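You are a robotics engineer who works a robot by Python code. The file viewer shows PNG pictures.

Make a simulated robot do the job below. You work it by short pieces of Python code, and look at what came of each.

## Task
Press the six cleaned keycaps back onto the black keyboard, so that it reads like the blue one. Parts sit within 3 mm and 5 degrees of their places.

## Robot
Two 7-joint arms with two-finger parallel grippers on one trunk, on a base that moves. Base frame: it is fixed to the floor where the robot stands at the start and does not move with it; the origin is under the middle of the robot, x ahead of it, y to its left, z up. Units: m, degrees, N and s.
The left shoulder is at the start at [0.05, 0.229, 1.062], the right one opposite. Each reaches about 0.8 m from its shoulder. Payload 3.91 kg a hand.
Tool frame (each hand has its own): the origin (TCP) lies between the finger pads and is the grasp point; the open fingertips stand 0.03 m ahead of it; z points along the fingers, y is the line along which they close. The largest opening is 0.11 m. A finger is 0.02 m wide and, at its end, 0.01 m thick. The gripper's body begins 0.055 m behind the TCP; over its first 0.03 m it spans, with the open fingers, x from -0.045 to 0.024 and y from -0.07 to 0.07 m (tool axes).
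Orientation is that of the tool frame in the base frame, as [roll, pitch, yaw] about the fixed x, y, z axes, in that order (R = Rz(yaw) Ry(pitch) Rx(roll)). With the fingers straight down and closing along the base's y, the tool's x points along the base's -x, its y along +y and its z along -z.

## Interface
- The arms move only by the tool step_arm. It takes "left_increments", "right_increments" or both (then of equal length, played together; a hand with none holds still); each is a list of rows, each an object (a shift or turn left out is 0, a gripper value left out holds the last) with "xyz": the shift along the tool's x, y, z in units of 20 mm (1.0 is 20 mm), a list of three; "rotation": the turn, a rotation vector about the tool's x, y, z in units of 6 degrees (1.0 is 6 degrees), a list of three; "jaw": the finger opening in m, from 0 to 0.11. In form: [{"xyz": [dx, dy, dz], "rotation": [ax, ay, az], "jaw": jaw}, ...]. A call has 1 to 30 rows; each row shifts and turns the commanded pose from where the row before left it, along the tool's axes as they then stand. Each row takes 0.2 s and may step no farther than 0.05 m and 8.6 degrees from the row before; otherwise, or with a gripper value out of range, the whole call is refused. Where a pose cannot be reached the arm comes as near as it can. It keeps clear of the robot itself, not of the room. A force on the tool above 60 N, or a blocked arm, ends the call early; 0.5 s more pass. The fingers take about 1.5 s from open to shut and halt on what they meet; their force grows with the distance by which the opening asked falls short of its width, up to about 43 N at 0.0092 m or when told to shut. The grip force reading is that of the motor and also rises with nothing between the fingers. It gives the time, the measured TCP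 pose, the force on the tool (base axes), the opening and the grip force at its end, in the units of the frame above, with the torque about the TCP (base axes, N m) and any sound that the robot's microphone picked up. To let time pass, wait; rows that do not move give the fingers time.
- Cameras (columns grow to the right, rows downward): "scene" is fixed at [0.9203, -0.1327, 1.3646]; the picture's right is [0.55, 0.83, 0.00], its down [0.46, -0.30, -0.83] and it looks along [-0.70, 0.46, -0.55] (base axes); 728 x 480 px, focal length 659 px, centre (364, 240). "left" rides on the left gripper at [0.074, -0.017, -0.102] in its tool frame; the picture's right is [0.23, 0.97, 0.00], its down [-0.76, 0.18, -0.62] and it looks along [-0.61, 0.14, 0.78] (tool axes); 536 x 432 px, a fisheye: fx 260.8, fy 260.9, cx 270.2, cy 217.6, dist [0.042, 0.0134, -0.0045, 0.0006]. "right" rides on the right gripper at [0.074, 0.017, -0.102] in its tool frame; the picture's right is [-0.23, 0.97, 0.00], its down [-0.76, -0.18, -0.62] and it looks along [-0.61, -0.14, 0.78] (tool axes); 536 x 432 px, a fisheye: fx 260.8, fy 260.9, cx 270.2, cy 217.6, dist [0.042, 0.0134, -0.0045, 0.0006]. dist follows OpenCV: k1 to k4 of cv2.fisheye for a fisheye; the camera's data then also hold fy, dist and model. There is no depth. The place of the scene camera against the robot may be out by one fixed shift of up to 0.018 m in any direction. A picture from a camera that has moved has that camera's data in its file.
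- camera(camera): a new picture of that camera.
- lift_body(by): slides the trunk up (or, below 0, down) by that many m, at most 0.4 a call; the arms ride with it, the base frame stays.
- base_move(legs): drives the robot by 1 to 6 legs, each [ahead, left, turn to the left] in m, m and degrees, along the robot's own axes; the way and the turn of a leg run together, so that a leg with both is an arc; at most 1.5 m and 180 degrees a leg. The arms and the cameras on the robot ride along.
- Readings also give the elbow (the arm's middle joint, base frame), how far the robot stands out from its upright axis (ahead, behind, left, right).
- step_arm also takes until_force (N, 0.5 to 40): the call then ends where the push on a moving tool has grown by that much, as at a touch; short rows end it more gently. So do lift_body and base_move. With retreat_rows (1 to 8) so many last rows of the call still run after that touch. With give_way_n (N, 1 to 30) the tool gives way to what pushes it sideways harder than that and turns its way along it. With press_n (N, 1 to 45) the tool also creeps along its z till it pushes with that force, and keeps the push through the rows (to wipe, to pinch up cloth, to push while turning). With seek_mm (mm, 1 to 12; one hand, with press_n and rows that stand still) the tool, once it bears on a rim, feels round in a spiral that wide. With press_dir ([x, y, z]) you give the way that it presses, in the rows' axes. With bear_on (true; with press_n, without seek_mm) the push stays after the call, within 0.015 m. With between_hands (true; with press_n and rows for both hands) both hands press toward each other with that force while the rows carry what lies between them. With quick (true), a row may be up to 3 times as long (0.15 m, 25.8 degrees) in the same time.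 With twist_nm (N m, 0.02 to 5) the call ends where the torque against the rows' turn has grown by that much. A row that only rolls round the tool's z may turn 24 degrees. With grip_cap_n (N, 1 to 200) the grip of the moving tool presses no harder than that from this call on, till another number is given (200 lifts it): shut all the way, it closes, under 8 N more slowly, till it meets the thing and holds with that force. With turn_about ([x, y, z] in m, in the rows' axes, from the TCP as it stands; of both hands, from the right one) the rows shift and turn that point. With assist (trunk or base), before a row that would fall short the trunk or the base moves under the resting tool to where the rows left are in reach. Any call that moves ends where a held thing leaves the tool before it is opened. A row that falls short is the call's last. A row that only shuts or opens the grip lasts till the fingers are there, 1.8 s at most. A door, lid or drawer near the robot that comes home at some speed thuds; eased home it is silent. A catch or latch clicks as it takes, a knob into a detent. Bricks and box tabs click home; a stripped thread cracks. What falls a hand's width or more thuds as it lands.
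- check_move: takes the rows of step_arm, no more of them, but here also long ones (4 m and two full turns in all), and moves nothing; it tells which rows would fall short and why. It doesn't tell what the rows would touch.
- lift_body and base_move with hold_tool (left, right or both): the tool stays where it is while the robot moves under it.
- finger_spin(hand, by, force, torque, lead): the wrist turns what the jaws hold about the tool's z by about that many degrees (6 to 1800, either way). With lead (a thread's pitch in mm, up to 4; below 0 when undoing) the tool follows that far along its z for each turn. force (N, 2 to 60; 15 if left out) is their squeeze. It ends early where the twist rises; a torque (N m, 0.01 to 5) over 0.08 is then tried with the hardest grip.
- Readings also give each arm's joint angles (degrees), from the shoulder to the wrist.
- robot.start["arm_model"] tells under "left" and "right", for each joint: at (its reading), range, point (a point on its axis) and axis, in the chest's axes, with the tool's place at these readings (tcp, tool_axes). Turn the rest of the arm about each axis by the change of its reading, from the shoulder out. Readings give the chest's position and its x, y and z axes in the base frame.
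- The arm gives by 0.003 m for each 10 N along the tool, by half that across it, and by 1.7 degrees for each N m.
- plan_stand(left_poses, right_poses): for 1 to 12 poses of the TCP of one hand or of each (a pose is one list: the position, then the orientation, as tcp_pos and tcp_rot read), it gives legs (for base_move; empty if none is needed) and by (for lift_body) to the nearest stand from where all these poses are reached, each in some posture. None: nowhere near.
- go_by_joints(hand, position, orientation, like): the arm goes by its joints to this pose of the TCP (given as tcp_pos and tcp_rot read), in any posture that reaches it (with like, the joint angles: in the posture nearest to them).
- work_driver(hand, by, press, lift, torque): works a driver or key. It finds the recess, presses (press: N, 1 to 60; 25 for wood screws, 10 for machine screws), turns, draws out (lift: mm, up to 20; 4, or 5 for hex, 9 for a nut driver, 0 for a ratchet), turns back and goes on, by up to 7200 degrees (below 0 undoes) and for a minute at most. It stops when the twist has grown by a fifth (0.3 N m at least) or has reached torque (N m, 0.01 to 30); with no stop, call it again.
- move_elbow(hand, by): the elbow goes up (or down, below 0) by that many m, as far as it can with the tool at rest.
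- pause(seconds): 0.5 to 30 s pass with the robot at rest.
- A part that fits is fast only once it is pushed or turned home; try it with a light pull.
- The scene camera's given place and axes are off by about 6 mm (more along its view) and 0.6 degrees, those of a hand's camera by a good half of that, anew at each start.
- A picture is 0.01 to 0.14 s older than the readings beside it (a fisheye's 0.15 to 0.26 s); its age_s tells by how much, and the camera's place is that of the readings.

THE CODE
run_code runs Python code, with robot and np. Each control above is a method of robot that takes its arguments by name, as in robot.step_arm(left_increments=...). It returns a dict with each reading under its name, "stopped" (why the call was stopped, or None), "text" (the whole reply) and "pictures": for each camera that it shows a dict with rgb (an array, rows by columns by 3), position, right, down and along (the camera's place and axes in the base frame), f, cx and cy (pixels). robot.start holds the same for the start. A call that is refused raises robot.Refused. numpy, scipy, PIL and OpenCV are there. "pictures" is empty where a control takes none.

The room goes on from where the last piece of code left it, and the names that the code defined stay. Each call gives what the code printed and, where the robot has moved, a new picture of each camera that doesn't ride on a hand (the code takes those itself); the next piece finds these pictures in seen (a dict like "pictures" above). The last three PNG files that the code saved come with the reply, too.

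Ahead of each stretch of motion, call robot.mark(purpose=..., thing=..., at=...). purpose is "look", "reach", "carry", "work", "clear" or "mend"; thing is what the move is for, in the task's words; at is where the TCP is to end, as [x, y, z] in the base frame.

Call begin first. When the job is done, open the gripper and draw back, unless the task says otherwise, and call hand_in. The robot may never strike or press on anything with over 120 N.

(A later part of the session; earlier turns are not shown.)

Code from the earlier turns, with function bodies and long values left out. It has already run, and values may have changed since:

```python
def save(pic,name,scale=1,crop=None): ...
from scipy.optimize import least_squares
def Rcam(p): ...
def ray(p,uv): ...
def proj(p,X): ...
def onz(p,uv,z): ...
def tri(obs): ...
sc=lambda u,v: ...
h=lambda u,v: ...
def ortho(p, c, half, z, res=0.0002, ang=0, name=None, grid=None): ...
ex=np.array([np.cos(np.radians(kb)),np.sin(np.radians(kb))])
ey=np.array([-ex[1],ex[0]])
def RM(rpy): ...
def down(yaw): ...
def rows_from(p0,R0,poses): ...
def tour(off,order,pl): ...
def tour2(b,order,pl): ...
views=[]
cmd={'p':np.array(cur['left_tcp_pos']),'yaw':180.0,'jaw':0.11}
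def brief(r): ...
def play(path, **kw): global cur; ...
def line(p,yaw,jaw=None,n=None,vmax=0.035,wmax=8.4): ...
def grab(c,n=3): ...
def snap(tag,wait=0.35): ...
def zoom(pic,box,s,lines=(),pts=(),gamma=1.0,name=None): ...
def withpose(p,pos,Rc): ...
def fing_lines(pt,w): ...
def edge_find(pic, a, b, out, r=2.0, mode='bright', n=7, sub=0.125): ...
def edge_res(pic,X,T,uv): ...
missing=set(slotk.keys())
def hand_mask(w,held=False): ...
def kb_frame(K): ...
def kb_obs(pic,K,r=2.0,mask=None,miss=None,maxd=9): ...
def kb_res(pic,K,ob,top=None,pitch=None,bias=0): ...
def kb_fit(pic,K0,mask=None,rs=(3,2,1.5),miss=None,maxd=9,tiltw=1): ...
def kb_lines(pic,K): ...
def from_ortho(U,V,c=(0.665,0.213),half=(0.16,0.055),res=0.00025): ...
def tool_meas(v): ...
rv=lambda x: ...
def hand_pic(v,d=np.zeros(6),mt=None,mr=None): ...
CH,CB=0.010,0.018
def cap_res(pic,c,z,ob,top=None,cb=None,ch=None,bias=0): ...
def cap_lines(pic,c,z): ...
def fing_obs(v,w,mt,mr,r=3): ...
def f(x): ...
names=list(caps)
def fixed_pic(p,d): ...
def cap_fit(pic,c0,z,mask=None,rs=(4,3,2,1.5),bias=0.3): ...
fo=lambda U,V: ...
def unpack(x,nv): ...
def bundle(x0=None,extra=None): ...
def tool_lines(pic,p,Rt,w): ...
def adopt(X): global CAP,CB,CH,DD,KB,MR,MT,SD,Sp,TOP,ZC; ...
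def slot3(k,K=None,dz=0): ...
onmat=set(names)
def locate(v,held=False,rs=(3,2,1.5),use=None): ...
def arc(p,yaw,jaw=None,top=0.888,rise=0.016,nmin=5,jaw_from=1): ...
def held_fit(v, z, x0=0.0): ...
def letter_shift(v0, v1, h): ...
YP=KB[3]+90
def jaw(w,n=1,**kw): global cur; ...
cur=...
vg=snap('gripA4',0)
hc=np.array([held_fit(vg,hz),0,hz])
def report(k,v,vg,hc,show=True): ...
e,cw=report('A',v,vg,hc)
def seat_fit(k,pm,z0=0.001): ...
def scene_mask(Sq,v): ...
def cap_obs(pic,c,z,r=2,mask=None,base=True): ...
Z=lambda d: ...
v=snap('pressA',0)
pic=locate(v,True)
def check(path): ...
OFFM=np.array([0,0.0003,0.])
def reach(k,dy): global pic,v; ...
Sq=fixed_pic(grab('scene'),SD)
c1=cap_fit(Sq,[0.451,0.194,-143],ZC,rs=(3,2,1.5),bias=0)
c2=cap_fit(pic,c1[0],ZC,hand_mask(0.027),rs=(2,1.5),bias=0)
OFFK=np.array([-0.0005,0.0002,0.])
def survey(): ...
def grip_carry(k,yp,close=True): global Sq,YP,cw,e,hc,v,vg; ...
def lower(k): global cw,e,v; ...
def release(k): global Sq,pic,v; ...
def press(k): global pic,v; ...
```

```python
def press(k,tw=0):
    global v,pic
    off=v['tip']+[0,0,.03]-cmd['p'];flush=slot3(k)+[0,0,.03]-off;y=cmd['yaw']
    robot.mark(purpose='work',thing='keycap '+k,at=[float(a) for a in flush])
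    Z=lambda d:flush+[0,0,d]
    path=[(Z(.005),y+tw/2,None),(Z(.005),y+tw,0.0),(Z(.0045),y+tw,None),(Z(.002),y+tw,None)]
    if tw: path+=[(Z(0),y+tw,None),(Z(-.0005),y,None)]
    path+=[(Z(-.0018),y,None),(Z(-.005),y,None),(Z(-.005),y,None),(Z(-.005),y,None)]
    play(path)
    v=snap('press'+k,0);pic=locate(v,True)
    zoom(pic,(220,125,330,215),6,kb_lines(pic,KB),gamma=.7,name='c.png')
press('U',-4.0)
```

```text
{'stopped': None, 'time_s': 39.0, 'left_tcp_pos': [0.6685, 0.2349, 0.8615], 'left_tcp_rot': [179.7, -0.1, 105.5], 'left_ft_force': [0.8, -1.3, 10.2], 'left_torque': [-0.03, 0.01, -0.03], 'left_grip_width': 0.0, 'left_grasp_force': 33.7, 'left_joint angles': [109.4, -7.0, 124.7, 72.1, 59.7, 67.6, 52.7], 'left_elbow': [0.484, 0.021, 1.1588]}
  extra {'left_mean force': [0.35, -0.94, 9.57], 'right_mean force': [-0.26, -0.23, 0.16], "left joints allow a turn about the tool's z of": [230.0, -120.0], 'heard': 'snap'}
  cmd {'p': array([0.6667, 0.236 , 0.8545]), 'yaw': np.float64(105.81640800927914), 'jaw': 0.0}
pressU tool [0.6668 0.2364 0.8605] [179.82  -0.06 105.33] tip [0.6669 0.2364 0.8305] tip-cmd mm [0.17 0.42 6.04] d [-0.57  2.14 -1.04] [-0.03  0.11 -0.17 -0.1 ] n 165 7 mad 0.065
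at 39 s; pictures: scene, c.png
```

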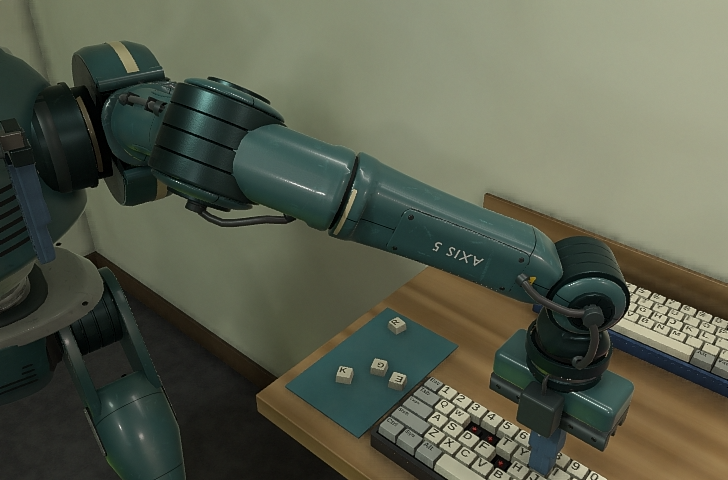

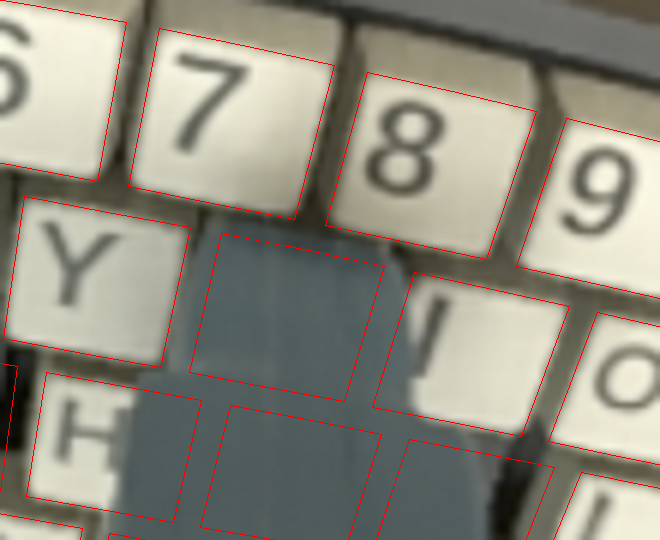

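```python
missing.discard('U')
def reach(k,dy):
    global v,pic,Sq
    c=CAP[k];g=np.array([c[0],c[1],0.8317])-OFFM;yg=c[2]+dy+0.2
    robot.mark(purpose='reach',thing='keycap '+k,at=[float(a) for a in g])
    path=arc(g+[0,0,0.028],yg,0.027,top=0.884,rise=0.02)+[(g+[0,0,0.02],yg,None)]*2
    check(path+[(g,yg,None)]);play(path)
    v=snap('over'+k,0);pic=locate(v,use=onmat-{k})
    Sq=survey();zoom(Sq,(365,370,615,480),5,name='b.png')
    for kk in names:
        if kk not in missing and kk!='K': seat_fit(kk,[(Sq,None)],0)
    cc=cap_fit(pic,CAP[k],ZC,rs=(3,2,1.5),bias=0);print(cc[::2],len(cc[1]));ct=v['R'].T@(np.r_[cc[0][:2],ZC]-v['p']);print('cap in tool',ct)
    zoom(pic,(170,90,380,250),5,sum([cap_lines(pic,CAP[kk],ZC) for kk in onmat],[]),gamma=.7,name='c.png')
    if cur['stopped'] or cc[2] is None or cc[2]>0.6 or len(cc[1])<8 or np.abs(ct[:2]).max()>0.003: return False
    g[:2]+=cc[0][:2]-v['tip'][:2]
    play([(g+[0,0,0.01],yg,None),(g+[0,0,0.0025],yg,None),(g,yg,None),(g,yg,None)])
    return not cur['stopped']
ok=reach('K',90);print(ok)
```

```text
{'stopped': None, 'time_s': 41.6, 'left_tcp_pos': [0.4372, 0.1502, 0.8527], 'left_tcp_rot': [-179.9, 0.2, 133.4], 'left_ft_force': [-0.4, 0.6, -0.2], 'left_torque': [-0.02, 0.01, 0.0], 'left_grip_width': 0.0268, 'left_grasp_force': 0.0, 'left_joint angles': [137.7, -17.3, 143.0, 134.4, 69.3, 38.7, 48.9], 'left_elbow': [0.4004, -0.0392, 1.2741]}
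  extra {"left joints allow a turn about the tool's z of": [220.0, -10.0]}
  cmd {'p': array([0.4386, 0.1525, 0.8517]), 'yaw': np.float64(133.43658265700628), 'jaw': 0.027}
overK tool [0.4371 0.152  0.8534] [-179.71    0.22  133.3 ] tip [0.4371 0.1518 0.8234] tip-cmd mm [-1.56 -0.66  1.7 ] d [-0.28  2.43  0.61] [-0.07  0.14 -0.09 -0.11] n 52 31 mad 0.162
  scene E [-0.4  0.3 -0.3] 12 0.39
  scene G [-0.4  0.1  1.1] 12 0.1
  scene K [-0.1 -0.1 -3.2] 10 0.23
  scene R [-0.4  0.4 -1.5] 12 0.13
  scene kb [-0.03  0.05 -0.06 -0.01] {'n': 121, 'mad': 0.054, 'bias': np.float64(0.02)}
 seat A dx,dy,dz mm [-0.2   0.16 -0.28] yaw -0.2 [8]
 seat U dx,dy,dz mm [-0.12  0.13 -0.24] yaw -0.9 [8]
(array([ 0.4389,  0.1528, 42.1682]), 0.39) 11
cap in tool [-0.0005  0.0021  0.0422]
{'stopped': None, 'time_s': 42.6, 'left_tcp_pos': [0.4405, 0.1531, 0.832], 'left_tcp_rot': [-179.9, 0.2, 133.4], 'left_ft_force': [0.8, -1.1, 1.0], 'left_torque': [0.03, 0.0, -0.02], 'left_grip_width': 0.0268, 'left_grasp_force': 0.3, 'left_joint angles': [134.9, -14.7, 145.0, 133.4, 73.3, 35.6, 45.7], 'left_elbow': [0.4108, -0.022, 1.2642]}
  extra {"left joints allow a turn about the tool's z of": [220.0, -50.0]}
  cmd {'p': array([0.4405, 0.1535, 0.8317]), 'yaw': np.float64(133.43658265700628), 'jaw': 0.027}
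True
at 43 s; pictures: scene, b.png, c.png
```

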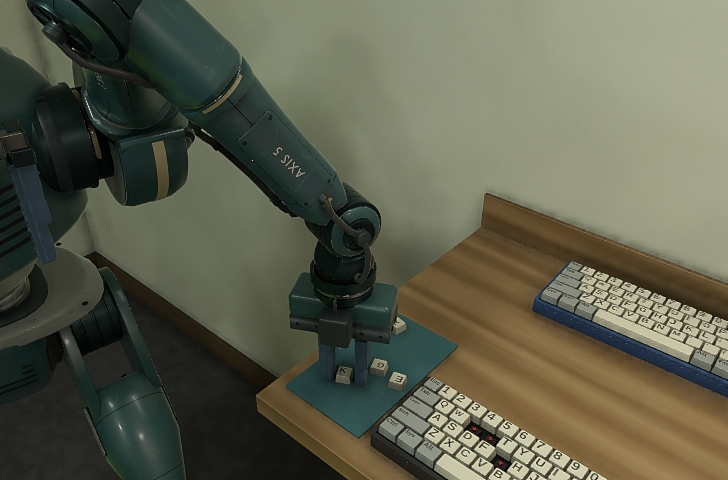

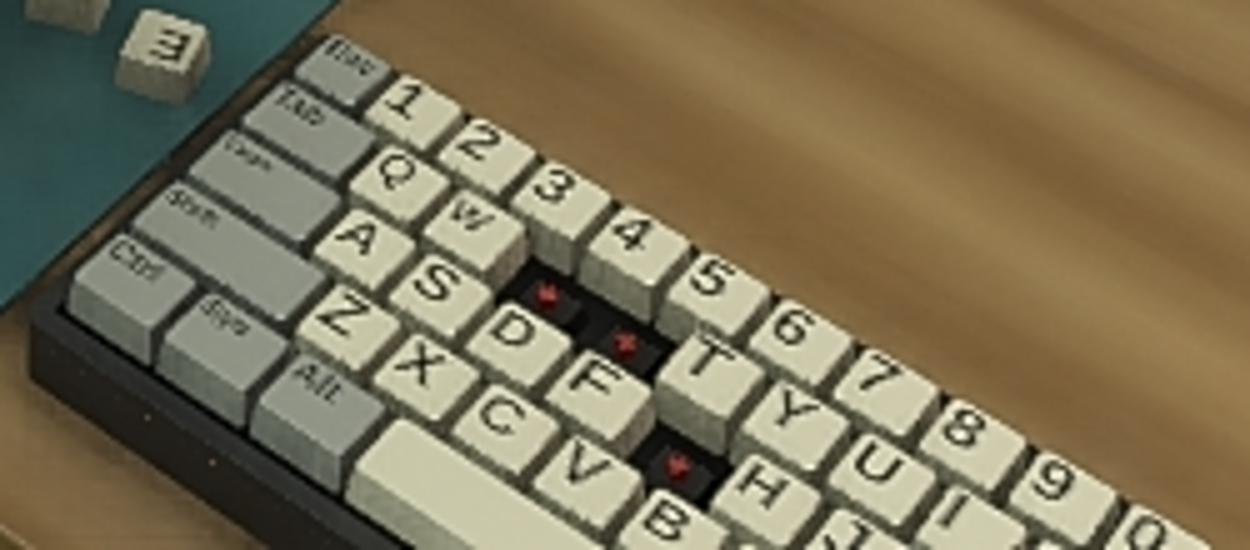

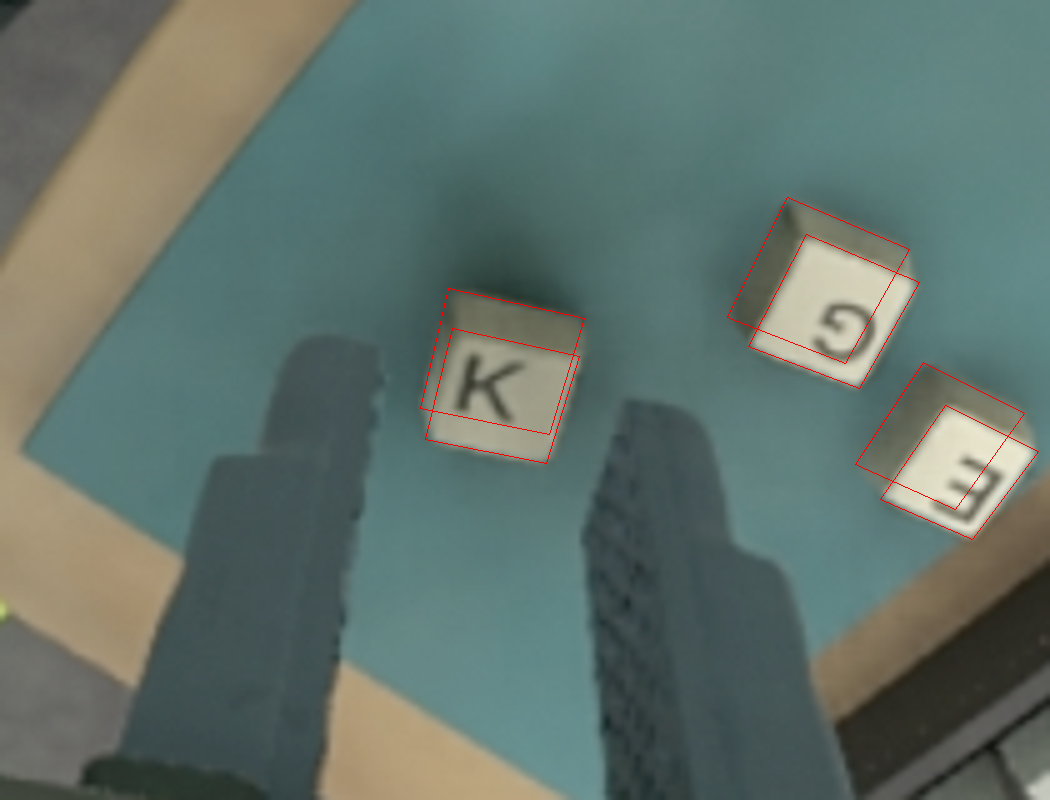

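```python
OFFK=np.array([0.0004,0.0003,0.0002])
grip_carry('K',90)
```

```text
{'stopped': None, 'time_s': 43.3, 'left_tcp_pos': [0.4403, 0.1531, 0.8323], 'left_tcp_rot': [180.0, 0.2, 133.4], 'left_ft_force': [0.0, 1.5, 0.7], 'left_torque': [0.03, -0.01, -0.01], 'left_grip_width': 0.0174, 'left_grasp_force': 14.3, 'left_joint angles': [135.0, -14.8, 145.0, 133.4, 73.3, 35.6, 45.7], 'left_elbow': [0.412, -0.0251, 1.2629]}
  extra {'left_mean force': [0.22, 0.07, 0.99], 'right_mean force': [-0.22, -0.3, 0.24], "left joints allow a turn about the tool's z of": [220.0, -50.0]}
gripK tool [0.44   0.1531 0.8323] [-179.7     0.33  133.15] tip [0.4401 0.1528 0.8023] tip-cmd mm [-0.42 -0.62  0.62] d [ 0.1   0.96 -0.98] [-0.25  0.11 -0.2  -0.2 ] n 26 32 mad 0.116
 held x mm front [0.86 0.75 0.8 ] rear [0.8  0.76 0.66]
[0.0008 0.     0.0211]
{'stopped': None, 'time_s': 46.2, 'left_tcp_pos': [0.6964, 0.2225, 0.8676], 'left_tcp_rot': [-180.0, 0.1, 106.0], 'left_ft_force': [0.4, -0.1, 0.4], 'left_torque': [0.01, 0.01, -0.01], 'left_grip_width': 0.0174, 'left_grasp_force': 15.5, 'left_joint angles': [109.0, -5.2, 127.4, 63.6, 55.3, 69.6, 60.5], 'left_elbow': [0.4838, 0.0315, 1.1558]}
  extra {'left_mean force': [0.09, 0.29, -0.26], 'right_mean force': [-0.14, 0.06, -0.26], "left joints allow a turn about the tool's z of": [240.0, -110.0]}
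  cmd {'p': array([0.695 , 0.223 , 0.8664]), 'yaw': np.float64(105.89586595929043), 'jaw': 0.014}
hovK tool [0.6948 0.2231 0.8661] [179.97   0.15 105.91] tip [0.6949 0.2231 0.8361] tip-cmd mm [-0.12  0.09 -0.24] d [-1.05  1.06 -1.35] [-0.02 -0.04 -0.07 -0.12] n 188 2 mad 0.06
 held x mm front [1.01 0.9  0.89] rear [-0.03  0.78  0.83]
 letter shift mm 0.0 -0.1 0.96
 cap base - slot mm [-0.55 -0.13  5.55] yaw 0.32
  scene E [-0.5  0.2 -0.6] 12 0.4
  scene G [-0.5  0.   0.9] 12 0.09
  scene R [-0.4  0.3 -0.6] 12 0.11
  scene kb [-0.03  0.04 -0.06 -0.01] {'n': 111, 'mad': 0.056, 'bias': np.float64(0.01)}
at 46 s; pictures: scene, a.png
```

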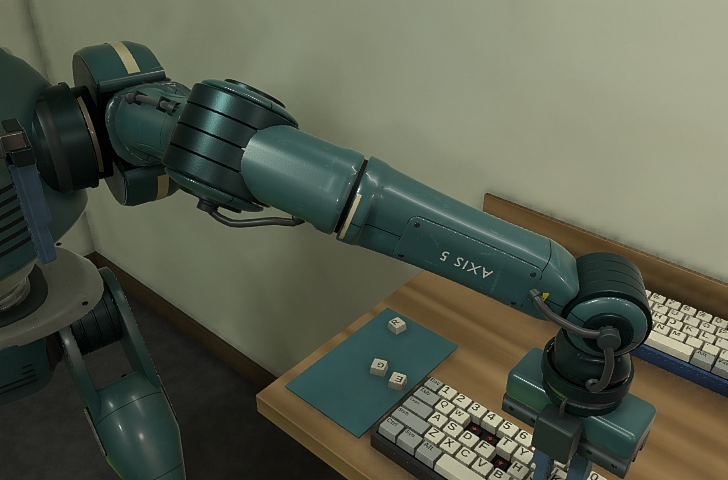

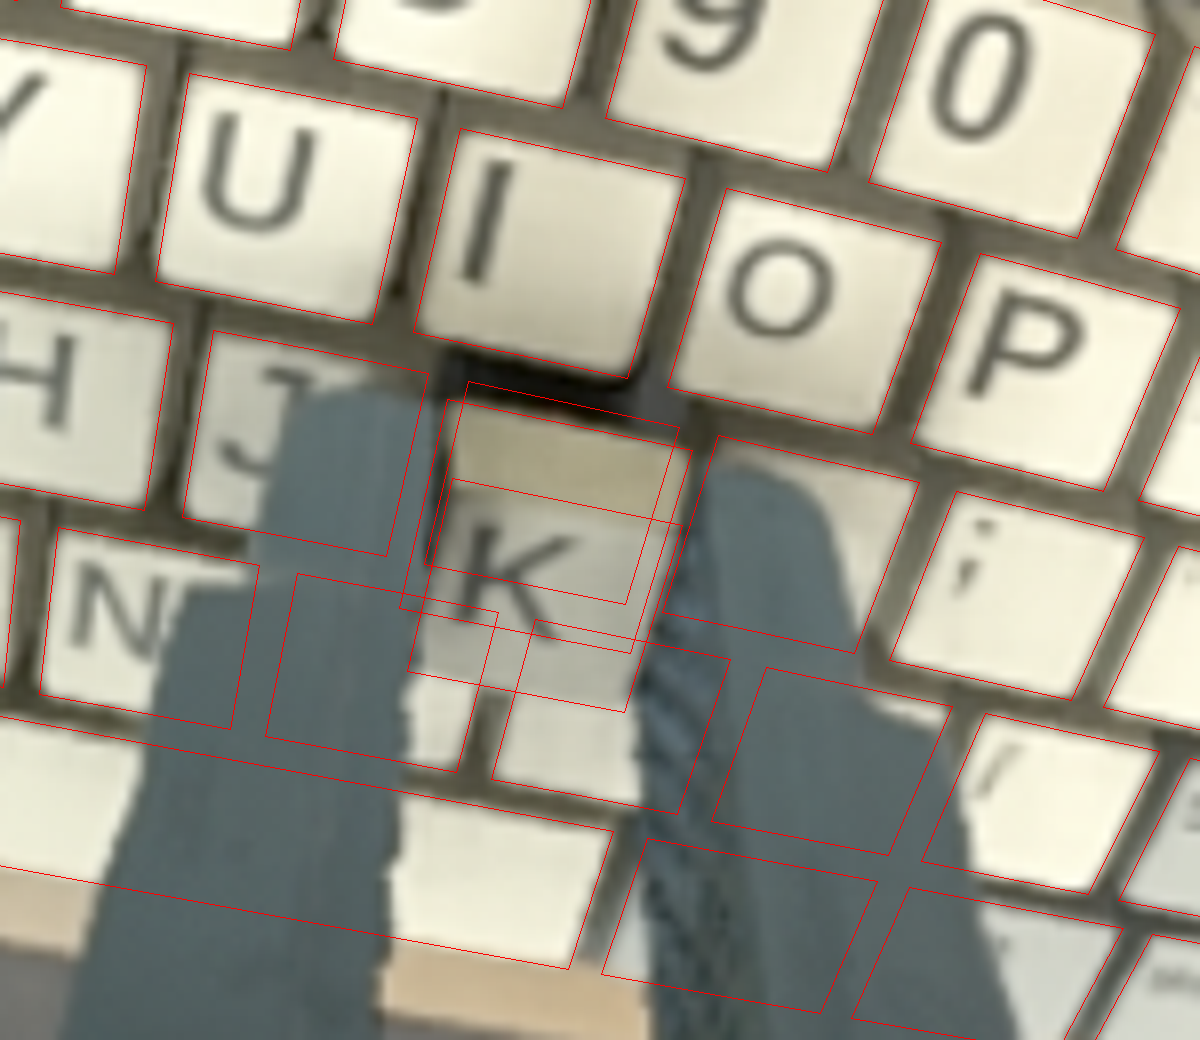

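```python
def seat_fit(k,pm,z0=0.001):
    s=slot3(k);x=np.array([s[0],s[1],KB[3],s[2]+z0])
    for r in(2.5,2,1.5):
        obs=[cap_obs(p,x[:3],x[3],r,m,base=False) for p,m in pm]
        f=lambda y:np.r_[np.concatenate([cap_res(p,y[:3],y[3],o) for (p,m),o in zip(pm,obs) if len(o)]),(y[:2]-s[:2])/0.003,(y[2]-KB[3])/30,(y[3]-s[2]-z0)/0.004]
        x=least_squares(f,x,loss='cauchy',f_scale=.4,x_scale=[1e-3,1e-3,1,1e-3]).x
    print(' seat',k,'dx,dy,dz mm',((x[[0,1,3]]-s)*1e3).round(2),'yaw',round(x[2]-KB[3],1),[len(o) for o in obs]);return x
if lower('K'): x=release('K')
```

```text
{'stopped': None, 'time_s': 46.9, 'left_tcp_pos': [0.6947, 0.2216, 0.862], 'left_tcp_rot': [-180.0, 0.1, 106.1], 'left_ft_force': [-0.6, 0.1, -0.6], 'left_torque': [0.01, 0.02, -0.02], 'left_grip_width': 0.0174, 'left_grasp_force': 14.8, 'left_joint angles': [108.4, -5.1, 127.6, 63.6, 55.6, 69.1, 60.4], 'left_elbow': [0.4839, 0.0321, 1.1493]}
  extra {'left_mean force': [-0.35, -0.3, 0.03], 'right_mean force': [0.22, -0.02, 0.14], "left joints allow a turn about the tool's z of": [240.0, -110.0]}
  cmd {'p': array([0.6956, 0.2231, 0.8609]), 'yaw': np.float64(105.67464617553814), 'jaw': 0.014}
lowK tool [0.6955 0.2233 0.8614] [-179.82    0.11  105.81] tip [0.6955 0.2232 0.8314] tip-cmd mm [-0.1   0.13  0.46] d [-0.25  1.46 -0.86] [-0.04  0.21 -0.28 -0.12] n 185 0 mad 0.064
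 held x mm front [1.   0.84 0.87] rear [0.76 0.78 0.75]
 letter shift mm 0.0 -0.1 0.96
 cap base - slot mm [ 0.04 -0.01  0.78] yaw 0.22
{'stopped': None, 'time_s': 47.9, 'left_tcp_pos': [0.6947, 0.2217, 0.8619], 'left_tcp_rot': [-179.9, 0.1, 105.7], 'left_ft_force': [0.4, 0.2, 0.1], 'left_torque': [0.02, -0.03, -0.01], 'left_grip_width': 0.0228, 'left_grasp_force': 0.0, 'left_joint angles': [108.4, -5.1, 127.6, 63.6, 55.5, 69.0, 60.0], 'left_elbow': [0.4863, 0.0324, 1.1484]}
  extra {'left_mean force': [0.24, 0.08, 0.16], 'right_mean force': [-0.12, 0.01, -0.22], "left joints allow a turn about the tool's z of": [240.0, -110.0]}
relK tool [0.6953 0.2234 0.8611] [-179.85    0.12  105.34] tip [0.6953 0.2233 0.8311] tip-cmd mm [-0.26  0.19  0.22] d [-0.34  1.76 -1.05] [-0.03  0.13 -0.25 -0.11] n 180 0 mad 0.071
 seat K dx,dy,dz mm [ 0.17 -0.33  0.14] yaw -0.3 [8, 0]
at 48 s; pictures: scene, a.png, b.png
```

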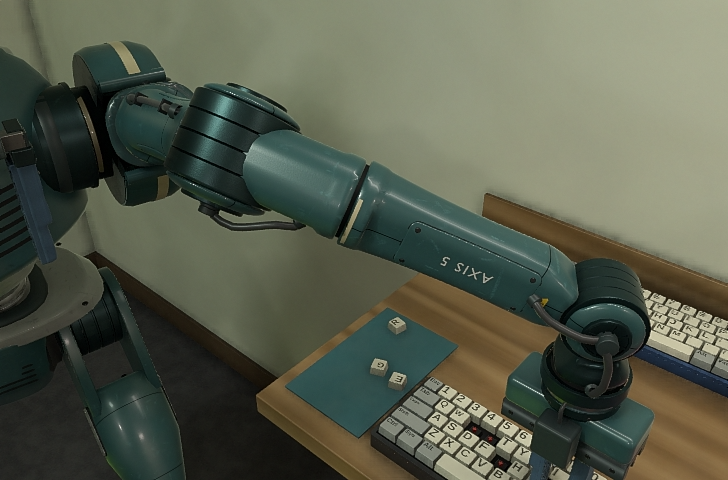

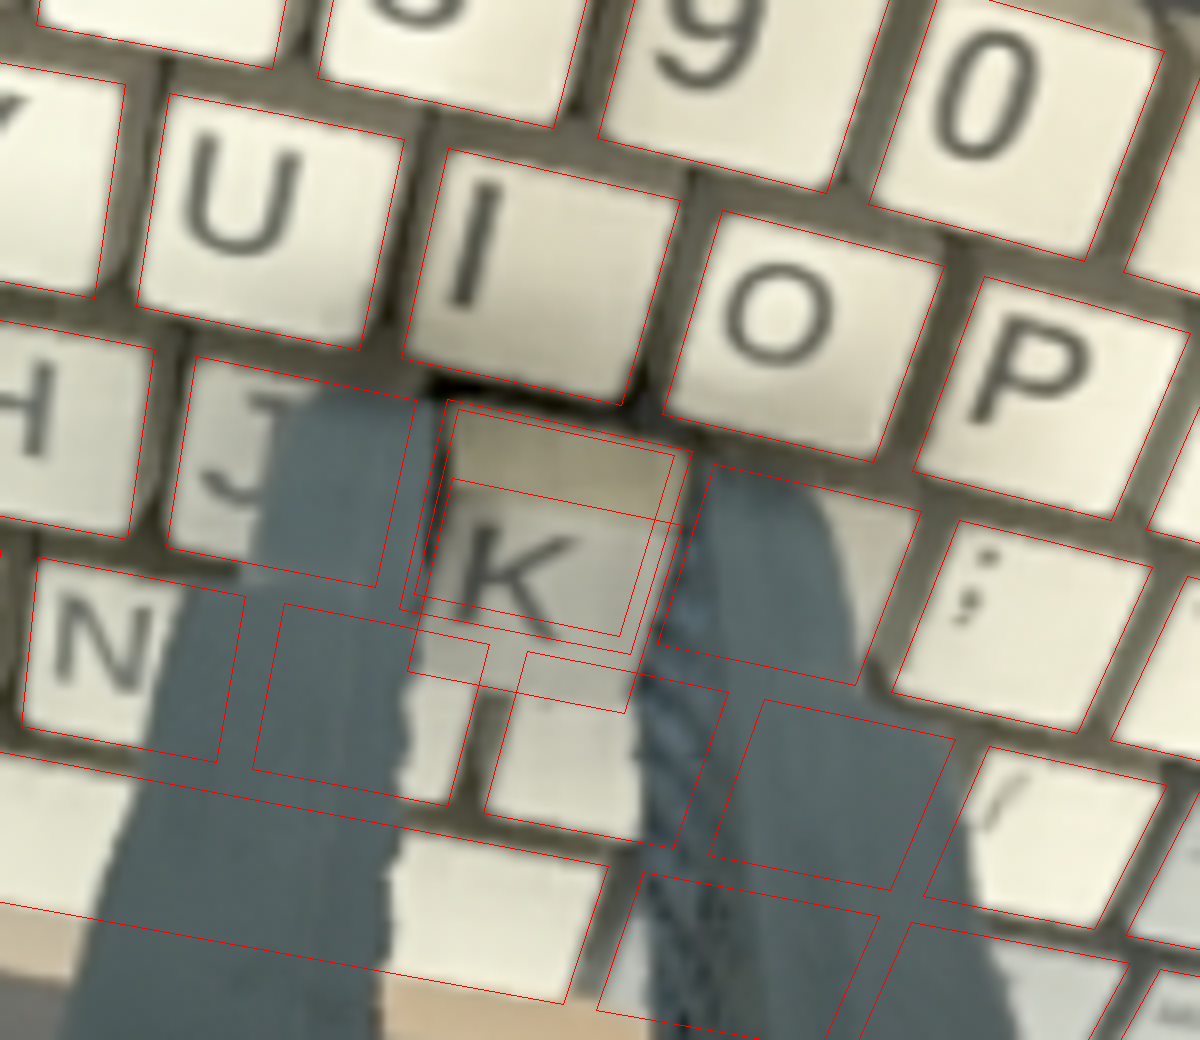

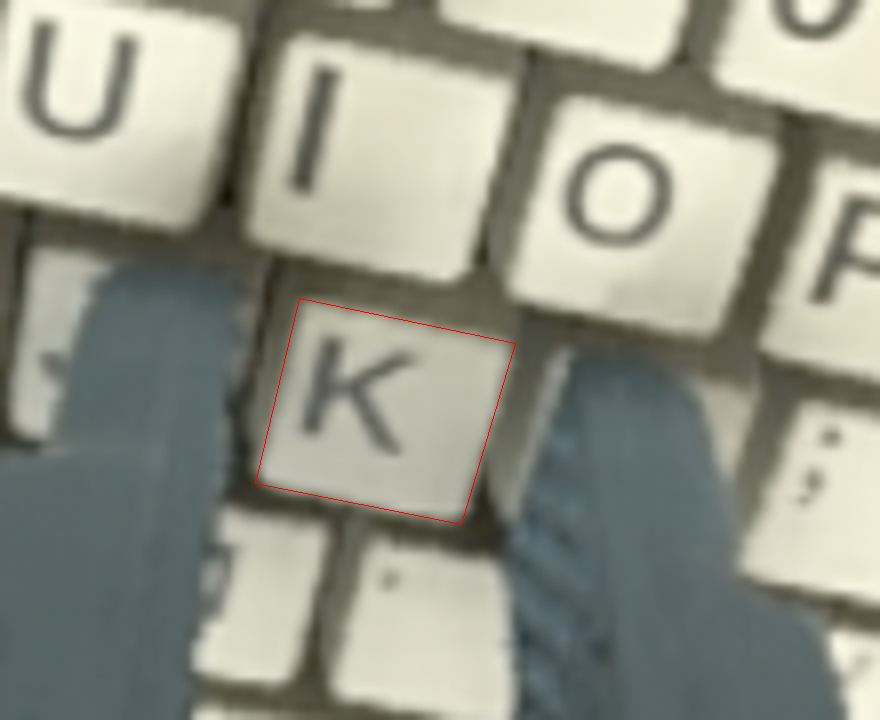

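```python
def press(k,tw=0,deep=0.0055):
    global v,pic
    off=v['tip']+[0,0,.03]-cmd['p'];flush=slot3(k)+[0,0,.03]-off;y=cmd['yaw']
    robot.mark(purpose='work',thing='keycap '+k,at=[float(a) for a in flush])
    Z=lambda d:flush+[0,0,d]
    path=[(Z(.005),y+tw/2,None),(Z(.005),y+tw,0.0),(Z(.0045),y+tw,None),(Z(.002),y+tw,None)]
    if tw: path+=[(Z(0),y+tw,None),(Z(-.0005),y,None)]
    path+=[(Z(-.0018),y,None)]+[(Z(-deep),y,None)]*3
    play(path)
    v=snap('press'+k,0);pic=locate(v,True)
    zoom(pic,(220,125,330,215),6,kb_lines(pic,KB),gamma=.7,name='a.png')
    if 'snap' in str(cur.get('heard')): missing.discard(k);return True
    return False
def reach(k,dy):
    global v,pic,Sq
    c=CAP[k];g=np.array([c[0],c[1],0.8316])-OFFM;yg=c[2]+dy+0.2
    robot.mark(purpose='reach',thing='keycap '+k,at=[float(a) for a in g])
    path=arc(g+[0,0,0.028],yg,0.027,top=0.884,rise=0.02)+[(g+[0,0,0.02],yg,None)]*2
    check(path+[(g,yg,None)]);play(path)
    v=snap('over'+k,0);pic=locate(v,use=onmat-{k})
    Sq=survey();zoom(Sq,(365,370,615,480),5,name='b.png')
    for kk in names:
        if kk not in missing and kk!='K': seat_fit(kk,[(Sq,None)],0)
    cc=cap_fit(pic,CAP[k],ZC,rs=(3,2,1.5),bias=0);print(cc[::2],len(cc[1]));ct=v['R'].T@(np.r_[cc[0][:2],ZC]-v['p']);print('cap in tool',ct)
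    zoom(pic,(170,90,380,250),5,sum([cap_lines(pic,CAP[kk],ZC) for kk in onmat],[]),gamma=.7,name='c.png')
    if cur['stopped'] or cc[2] is None or cc[2]>0.6 or len(cc[1])<8 or np.abs(ct[:2]).max()>0.003: return False
    play([(g+[0,0,0.01],yg,None),(g+[0,0,0.0025],yg,None),(g,yg,None),(g,yg,None)])
    return not cur['stopped']
OFFM=np.array([0,-0.0003,0])
if press('K',deep=0.0062): print(reach('G',180))
```

```text
{'stopped': None, 'time_s': 50.0, 'left_tcp_pos': [0.6953, 0.2228, 0.8613], 'left_tcp_rot': [179.7, 0.0, 105.5], 'left_ft_force': [-2.3, -0.7, 12.3], 'left_torque': [-0.03, 0.05, 0.03], 'left_grip_width': 0.0, 'left_grasp_force': 29.0, 'left_joint angles': [108.1, -4.9, 127.5, 63.3, 55.7, 68.9, 59.8], 'left_elbow': [0.4853, 0.0337, 1.1454]}
  extra {'left_mean force': [-2.23, -0.54, 11.1], 'right_mean force': [0.21, 0.45, 0.2], "left joints allow a turn about the tool's z of": [240.0, -110.0], 'heard': 'snap'}
  cmd {'p': array([0.6955, 0.2238, 0.8533]), 'yaw': np.float64(105.67464617553814), 'jaw': 0.0}
pressK tool [0.6951 0.2244 0.8606] [179.99   0.01 105.28] tip [0.6951 0.2244 0.8306] tip-cmd mm [-0.34  0.62  7.23] d [-0.44  1.95 -0.45] [-0.08  0.22 -0.22 -0.11] n 199 0 mad 0.066
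{'stopped': None, 'time_s': 52.7, 'left_tcp_pos': [0.4497, 0.1934, 0.8533], 'left_tcp_rot': [180.0, -0.2, 36.6], 'left_ft_force': [-0.1, 0.5, -0.2], 'left_torque': [0.0, 0.01, 0.0], 'left_grip_width': 0.027, 'left_grasp_force': 0.1, 'left_joint angles': [141.3, -3.0, 143.9, 128.1, 52.1, 30.7, -39.3], 'left_elbow': [0.3936, 0.0418, 1.2908]}
  extra {"left joints allow a turn about the tool's z of": [140.0, -150.0]}
  cmd {'p': array([0.4508, 0.1942, 0.8516]), 'yaw': np.float64(36.43676876834077), 'jaw': 0.027}
overG tool [0.4499 0.194  0.8509] [179.8  -0.1  36.5] tip [0.45   0.1939 0.8209] tip-cmd mm [-0.83 -0.26 -0.67] d [-0.1   1.5  -2.39] [-0.12 -0.03 -0.13 -0.2 ] n 62 20 mad 0.112
  scene E [-0.5  0.2 -0.7] 12 0.39
  scene G [0. 0. 0.] 3 None
  scene R [-0.3  0.2  0. ] 6 0.05
  scene kb [-0.03  0.04 -0.06 -0.01] {'n': 121, 'mad': 0.057, 'bias': np.float64(0.02)}
 seat A dx,dy,dz mm [-0.03 -0.   -0.01] yaw -0.2 [8]
 seat U dx,dy,dz mm [-0.02 -0.01 -0.03] yaw -0.9 [8]
(array([   0.4507,    0.1939, -142.5869]), 0.19) 10
cap in tool [0.0005 0.0004 0.0397]
{'stopped': None, 'time_s': 53.6, 'left_tcp_pos': [0.4515, 0.1958, 0.8325], 'left_tcp_rot': [179.9, -0.1, 36.7], 'left_ft_force': [1.2, -0.3, 0.7], 'left_torque': [-0.02, -0.01, 0.0], 'left_grip_width': 0.027, 'left_grasp_force': 0.1, 'left_joint angles': [139.0, 0.2, 146.1, 127.5, 54.1, 26.8, -41.1], 'left_elbow': [0.4031, 0.0581, 1.2856]}
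  extra {"left joints allow a turn about the tool's z of": [130.0, -190.0]}
  cmd {'p': array([0.4508, 0.1942, 0.8316]), 'yaw': np.float64(36.43676876834077), 'jaw': 0.027}
True
at 54 s; pictures: scene, a.png, b.png, c.png
```

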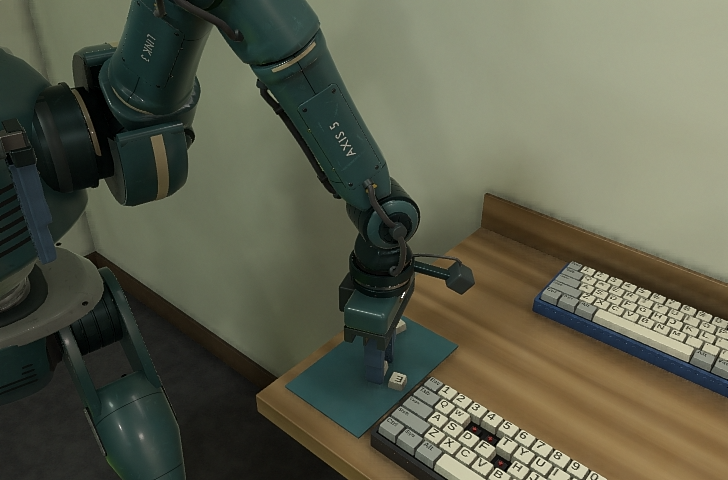

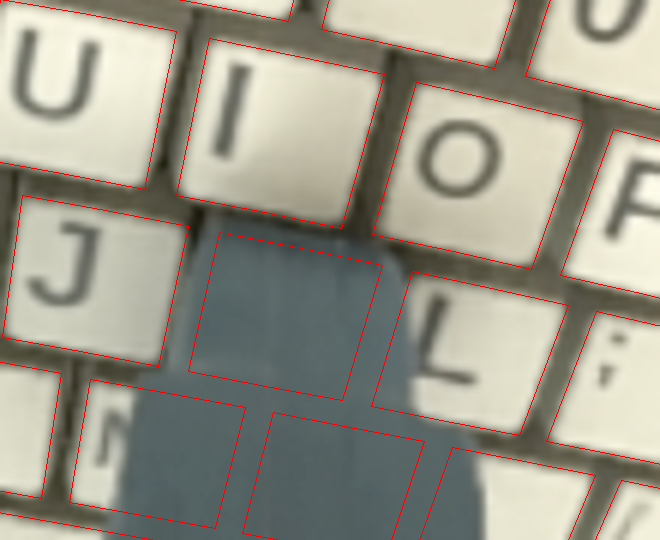

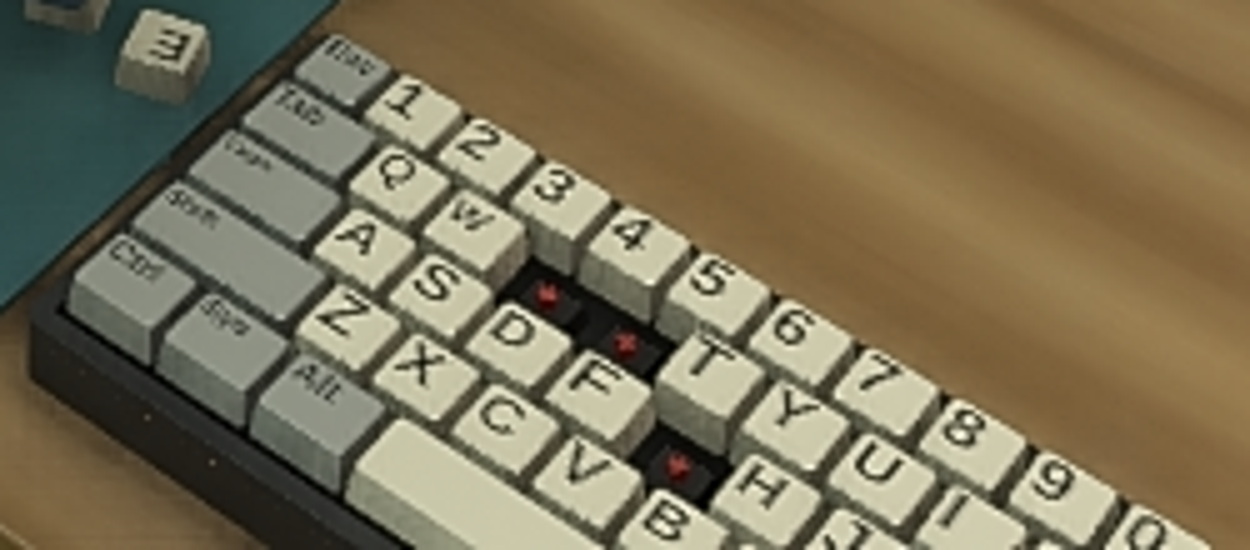

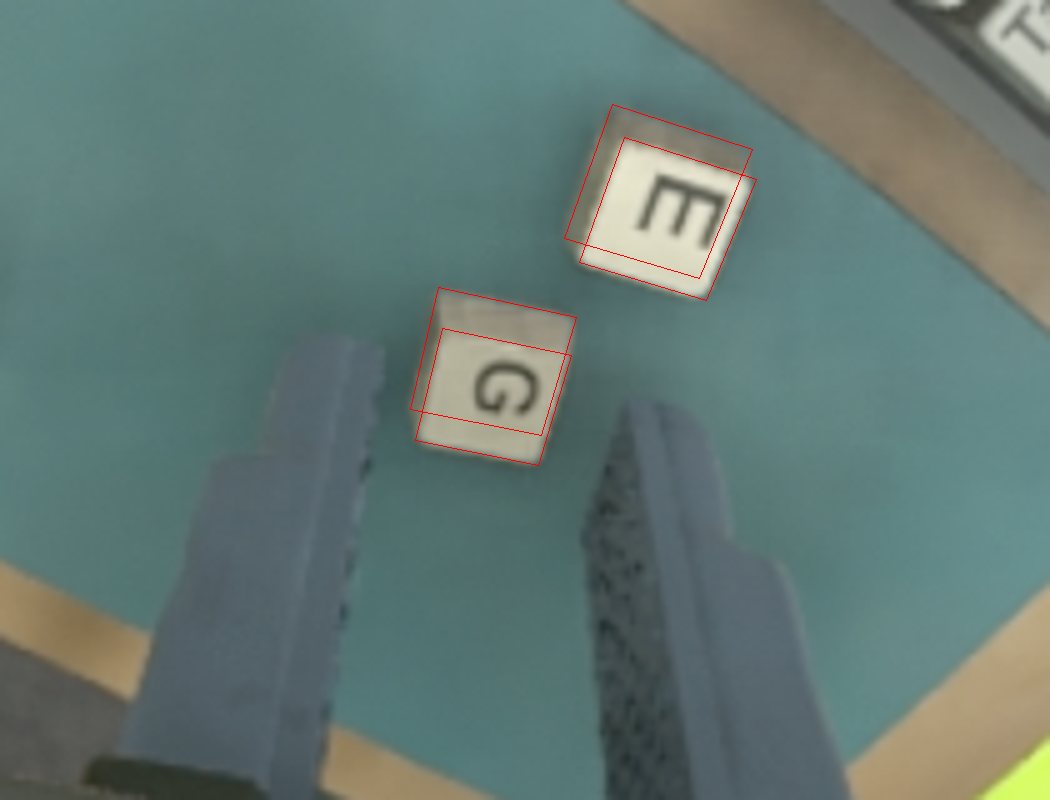

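```python
OFFK=np.array([0.0,0.0002,0.0])
grip_carry('G',180)
zoom(Sq,(460,400,560,480),10,cap_lines(Sq,[*cw[:2],v['yaw']],cw[2])+tool_lines(Sq,v['p'],v['R'],0.018),gamma=.6,name='b.png');
```

```text
{'stopped': None, 'time_s': 54.4, 'left_tcp_pos': [0.4516, 0.1958, 0.8329], 'left_tcp_rot': [179.9, -0.1, 36.7], 'left_ft_force': [0.4, 0.3, 1.3], 'left_torque': [-0.01, 0.0, -0.02], 'left_grip_width': 0.0175, 'left_grasp_force': 14.4, 'left_joint angles': [139.1, 0.1, 146.1, 127.5, 54.1, 26.9, -41.1], 'left_elbow': [0.4031, 0.055, 1.2859]}
  extra {'left_mean force': [-0.48, -0.14, 1.07], 'right_mean force': [0.18, -0.1, 0.09], "left joints allow a turn about the tool's z of": [130.0, -190.0]}
gripG tool [0.4507 0.1949 0.8319] [179.95  -0.22  36.59] tip [0.4508 0.1949 0.8019] tip-cmd mm [0.   0.73 0.29] d [-0.7   0.5  -1.55] [ 0.14 -0.02 -0.12 -0.17] n 54 20 mad 0.115
 held x mm front [-0.51 -0.5  -0.4 ] rear [-0.37 -0.35 -0.29]
[-0.0004  0.      0.0207]
{'stopped': None, 'time_s': 59.1, 'left_tcp_pos': [0.6389, 0.2069, 0.8676], 'left_tcp_rot': [-179.9, 0.2, -164.1], 'left_ft_force': [-0.2, -0.2, -0.6], 'left_torque': [0.01, -0.01, -0.02], 'left_grip_width': 0.0175, 'left_grasp_force': 14.8, 'left_joint angles': [108.8, -16.5, 118.1, 83.9, 68.7, 70.6, 136.8], 'left_elbow': [0.4756, -0.026, 1.1515]}
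  extra {'left_mean force': [0.51, 0.22, -0.51], 'right_mean force': [-0.13, -0.22, 0.05], "left joints allow a turn about the tool's z of": [320.0, -30.0]}
  cmd {'p': array([0.6398, 0.2083, 0.8661]), 'yaw': np.float64(195.8958659592904), 'jaw': 0.014}
hovG tool [0.6386 0.2079 0.8671] [-179.89    0.22 -164.65] tip [0.6387 0.2078 0.8371] tip-cmd mm [-1.07 -0.51  0.96] d [-0.31  1.39 -0.5 ] [-0.02 -0.03 -0.51 -0.05] n 75 0 mad 0.098
 held x mm front [-0.37 -0.3  -0.26] rear [-0.01 -1.1   0.1 ]
 letter shift mm 0.1 0.0 0.97
 cap base - slot mm [-1.17 -0.74  6.96] yaw -360.25
  scene E [-0.5  0.2 -1.4] 12 0.29
  scene R [-0.4  0.3 -1. ] 12 0.1
  scene kb [ 0.08 -0.09  0.13 -0.  ] {'n': 98, 'mad': 0.066, 'bias': np.float64(0.0)}
at 59 s; pictures: scene, a.png, b.png
```

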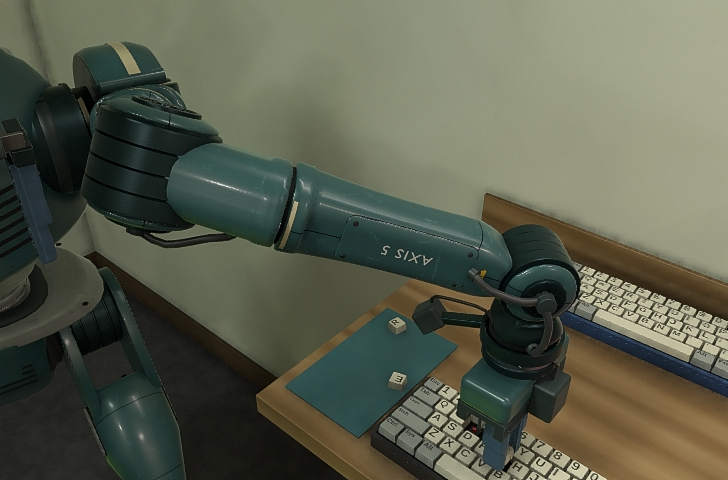

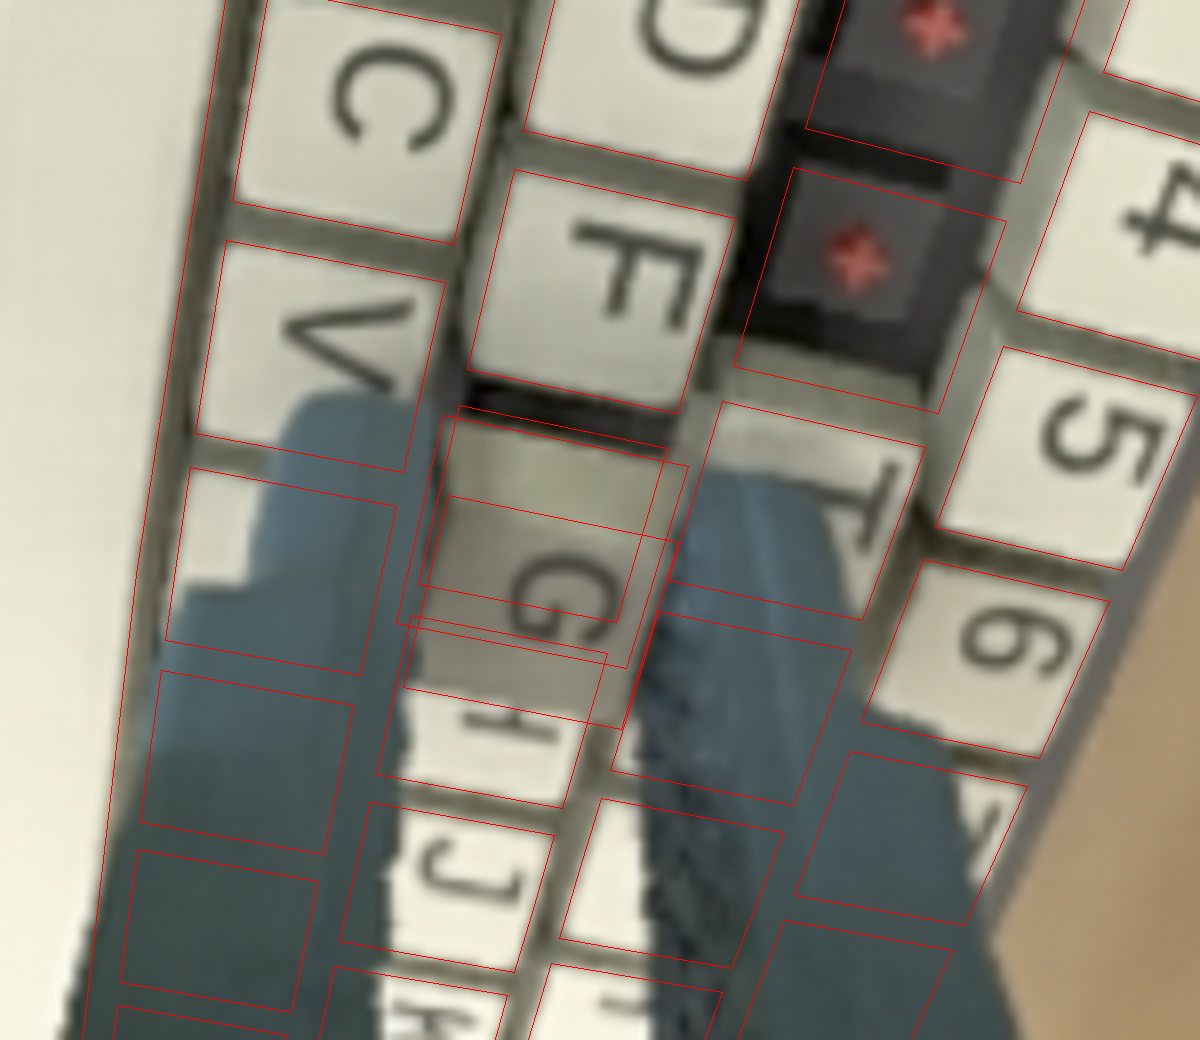

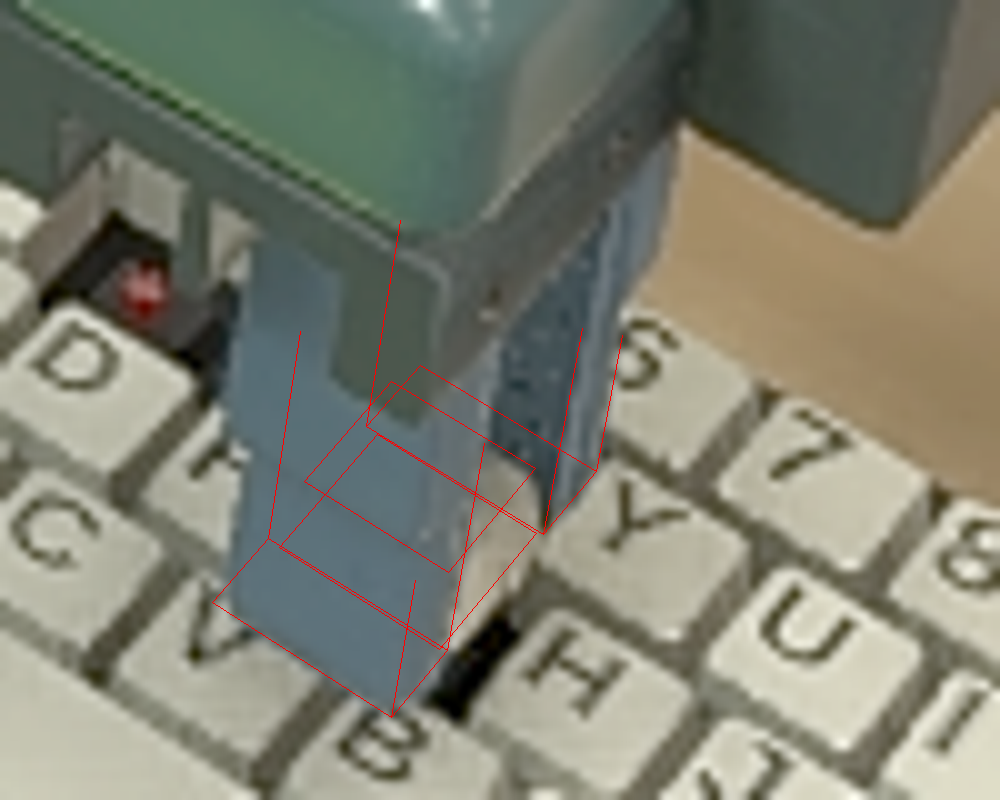

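```python
def lower(k):
    global v,e,cw
    q=cmd['p']+[-e[0],-e[1],KB[2]+0.0009-v['tip'][2]];q[2]=max(q[2],0.8604);y=cmd['yaw']-((v['yaw']-YP+180)%360-180)*0.7
    play([(q,y,None)]*3)
    v=snap('low'+k,0);e,cw=report(k,v,vg,hc)
    return max(abs(e[:2]@ex),abs(e[:2]@ey))<0.0006 and v['tip'][2]-KB[2]<0.002
if lower('G'): x=release('G')
```

```text
{'stopped': None, 'time_s': 59.8, 'left_tcp_pos': [0.6418, 0.2068, 0.8621], 'left_tcp_rot': [-179.9, 0.2, -163.7], 'left_ft_force': [-0.2, 0.4, 0.9], 'left_torque': [0.01, -0.01, -0.01], 'left_grip_width': 0.0175, 'left_grasp_force': 15.5, 'left_joint angles': [108.1, -16.2, 118.3, 83.3, 69.1, 70.2, 137.3], 'left_elbow': [0.4762, -0.0296, 1.1456]}
  extra {'left_mean force': [0.32, 0.1, 0.02], 'right_mean force': [-0.41, 0.2, 0.2], "left joints allow a turn about the tool's z of": [320.0, -30.0]}
  cmd {'p': array([0.6409, 0.2091, 0.8604]), 'yaw': np.float64(196.06888163008003), 'jaw': 0.014}
lowG tool [0.6405 0.2082 0.8614] [-179.85    0.27 -164.08] tip [0.6406 0.2082 0.8314] tip-cmd mm [-0.3  -0.91  1.03] d [-1.16  1.52 -1.35] [-0.02 -0.07 -0.42 -0.07] n 72 0 mad 0.096
 held x mm front [-0.35 -0.28 -0.24] rear [-0.2   0.1  -0.18]
 letter shift mm 0.1 0.0 0.97
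 cap base - slot mm [ 0.7  -0.41  1.28] yaw -359.68
{'stopped': None, 'time_s': 60.6, 'left_tcp_pos': [0.6418, 0.2069, 0.862], 'left_tcp_rot': [-179.9, 0.2, -163.7], 'left_ft_force': [0.0, 0.8, 0.3], 'left_torque': [0.01, 0.0, 0.01], 'left_grip_width': 0.0228, 'left_grasp_force': 0.0, 'left_joint angles': [108.1, -16.2, 118.3, 83.3, 69.1, 70.2, 137.3], 'left_elbow': [0.4755, -0.0241, 1.1469]}
  extra {'left_mean force': [-0.08, -0.11, 0.1], 'right_mean force': [-0.21, 0.23, -0.22], "left joints allow a turn about the tool's z of": [320.0, -30.0]}
relG tool [0.6405 0.2087 0.8615] [-179.85    0.35 -163.84] tip [0.6407 0.2086 0.8315] tip-cmd mm [-0.26 -0.45  1.15] d [-1.1   1.87 -1.12] [ 0.01 -0.15 -0.18 -0.07] n 73 0 mad 0.102
 seat G dx,dy,dz mm [0.09 0.13 1.1 ] yaw -0.7 [8, 1]
at 61 s; pictures: scene, a.png, b.png
```

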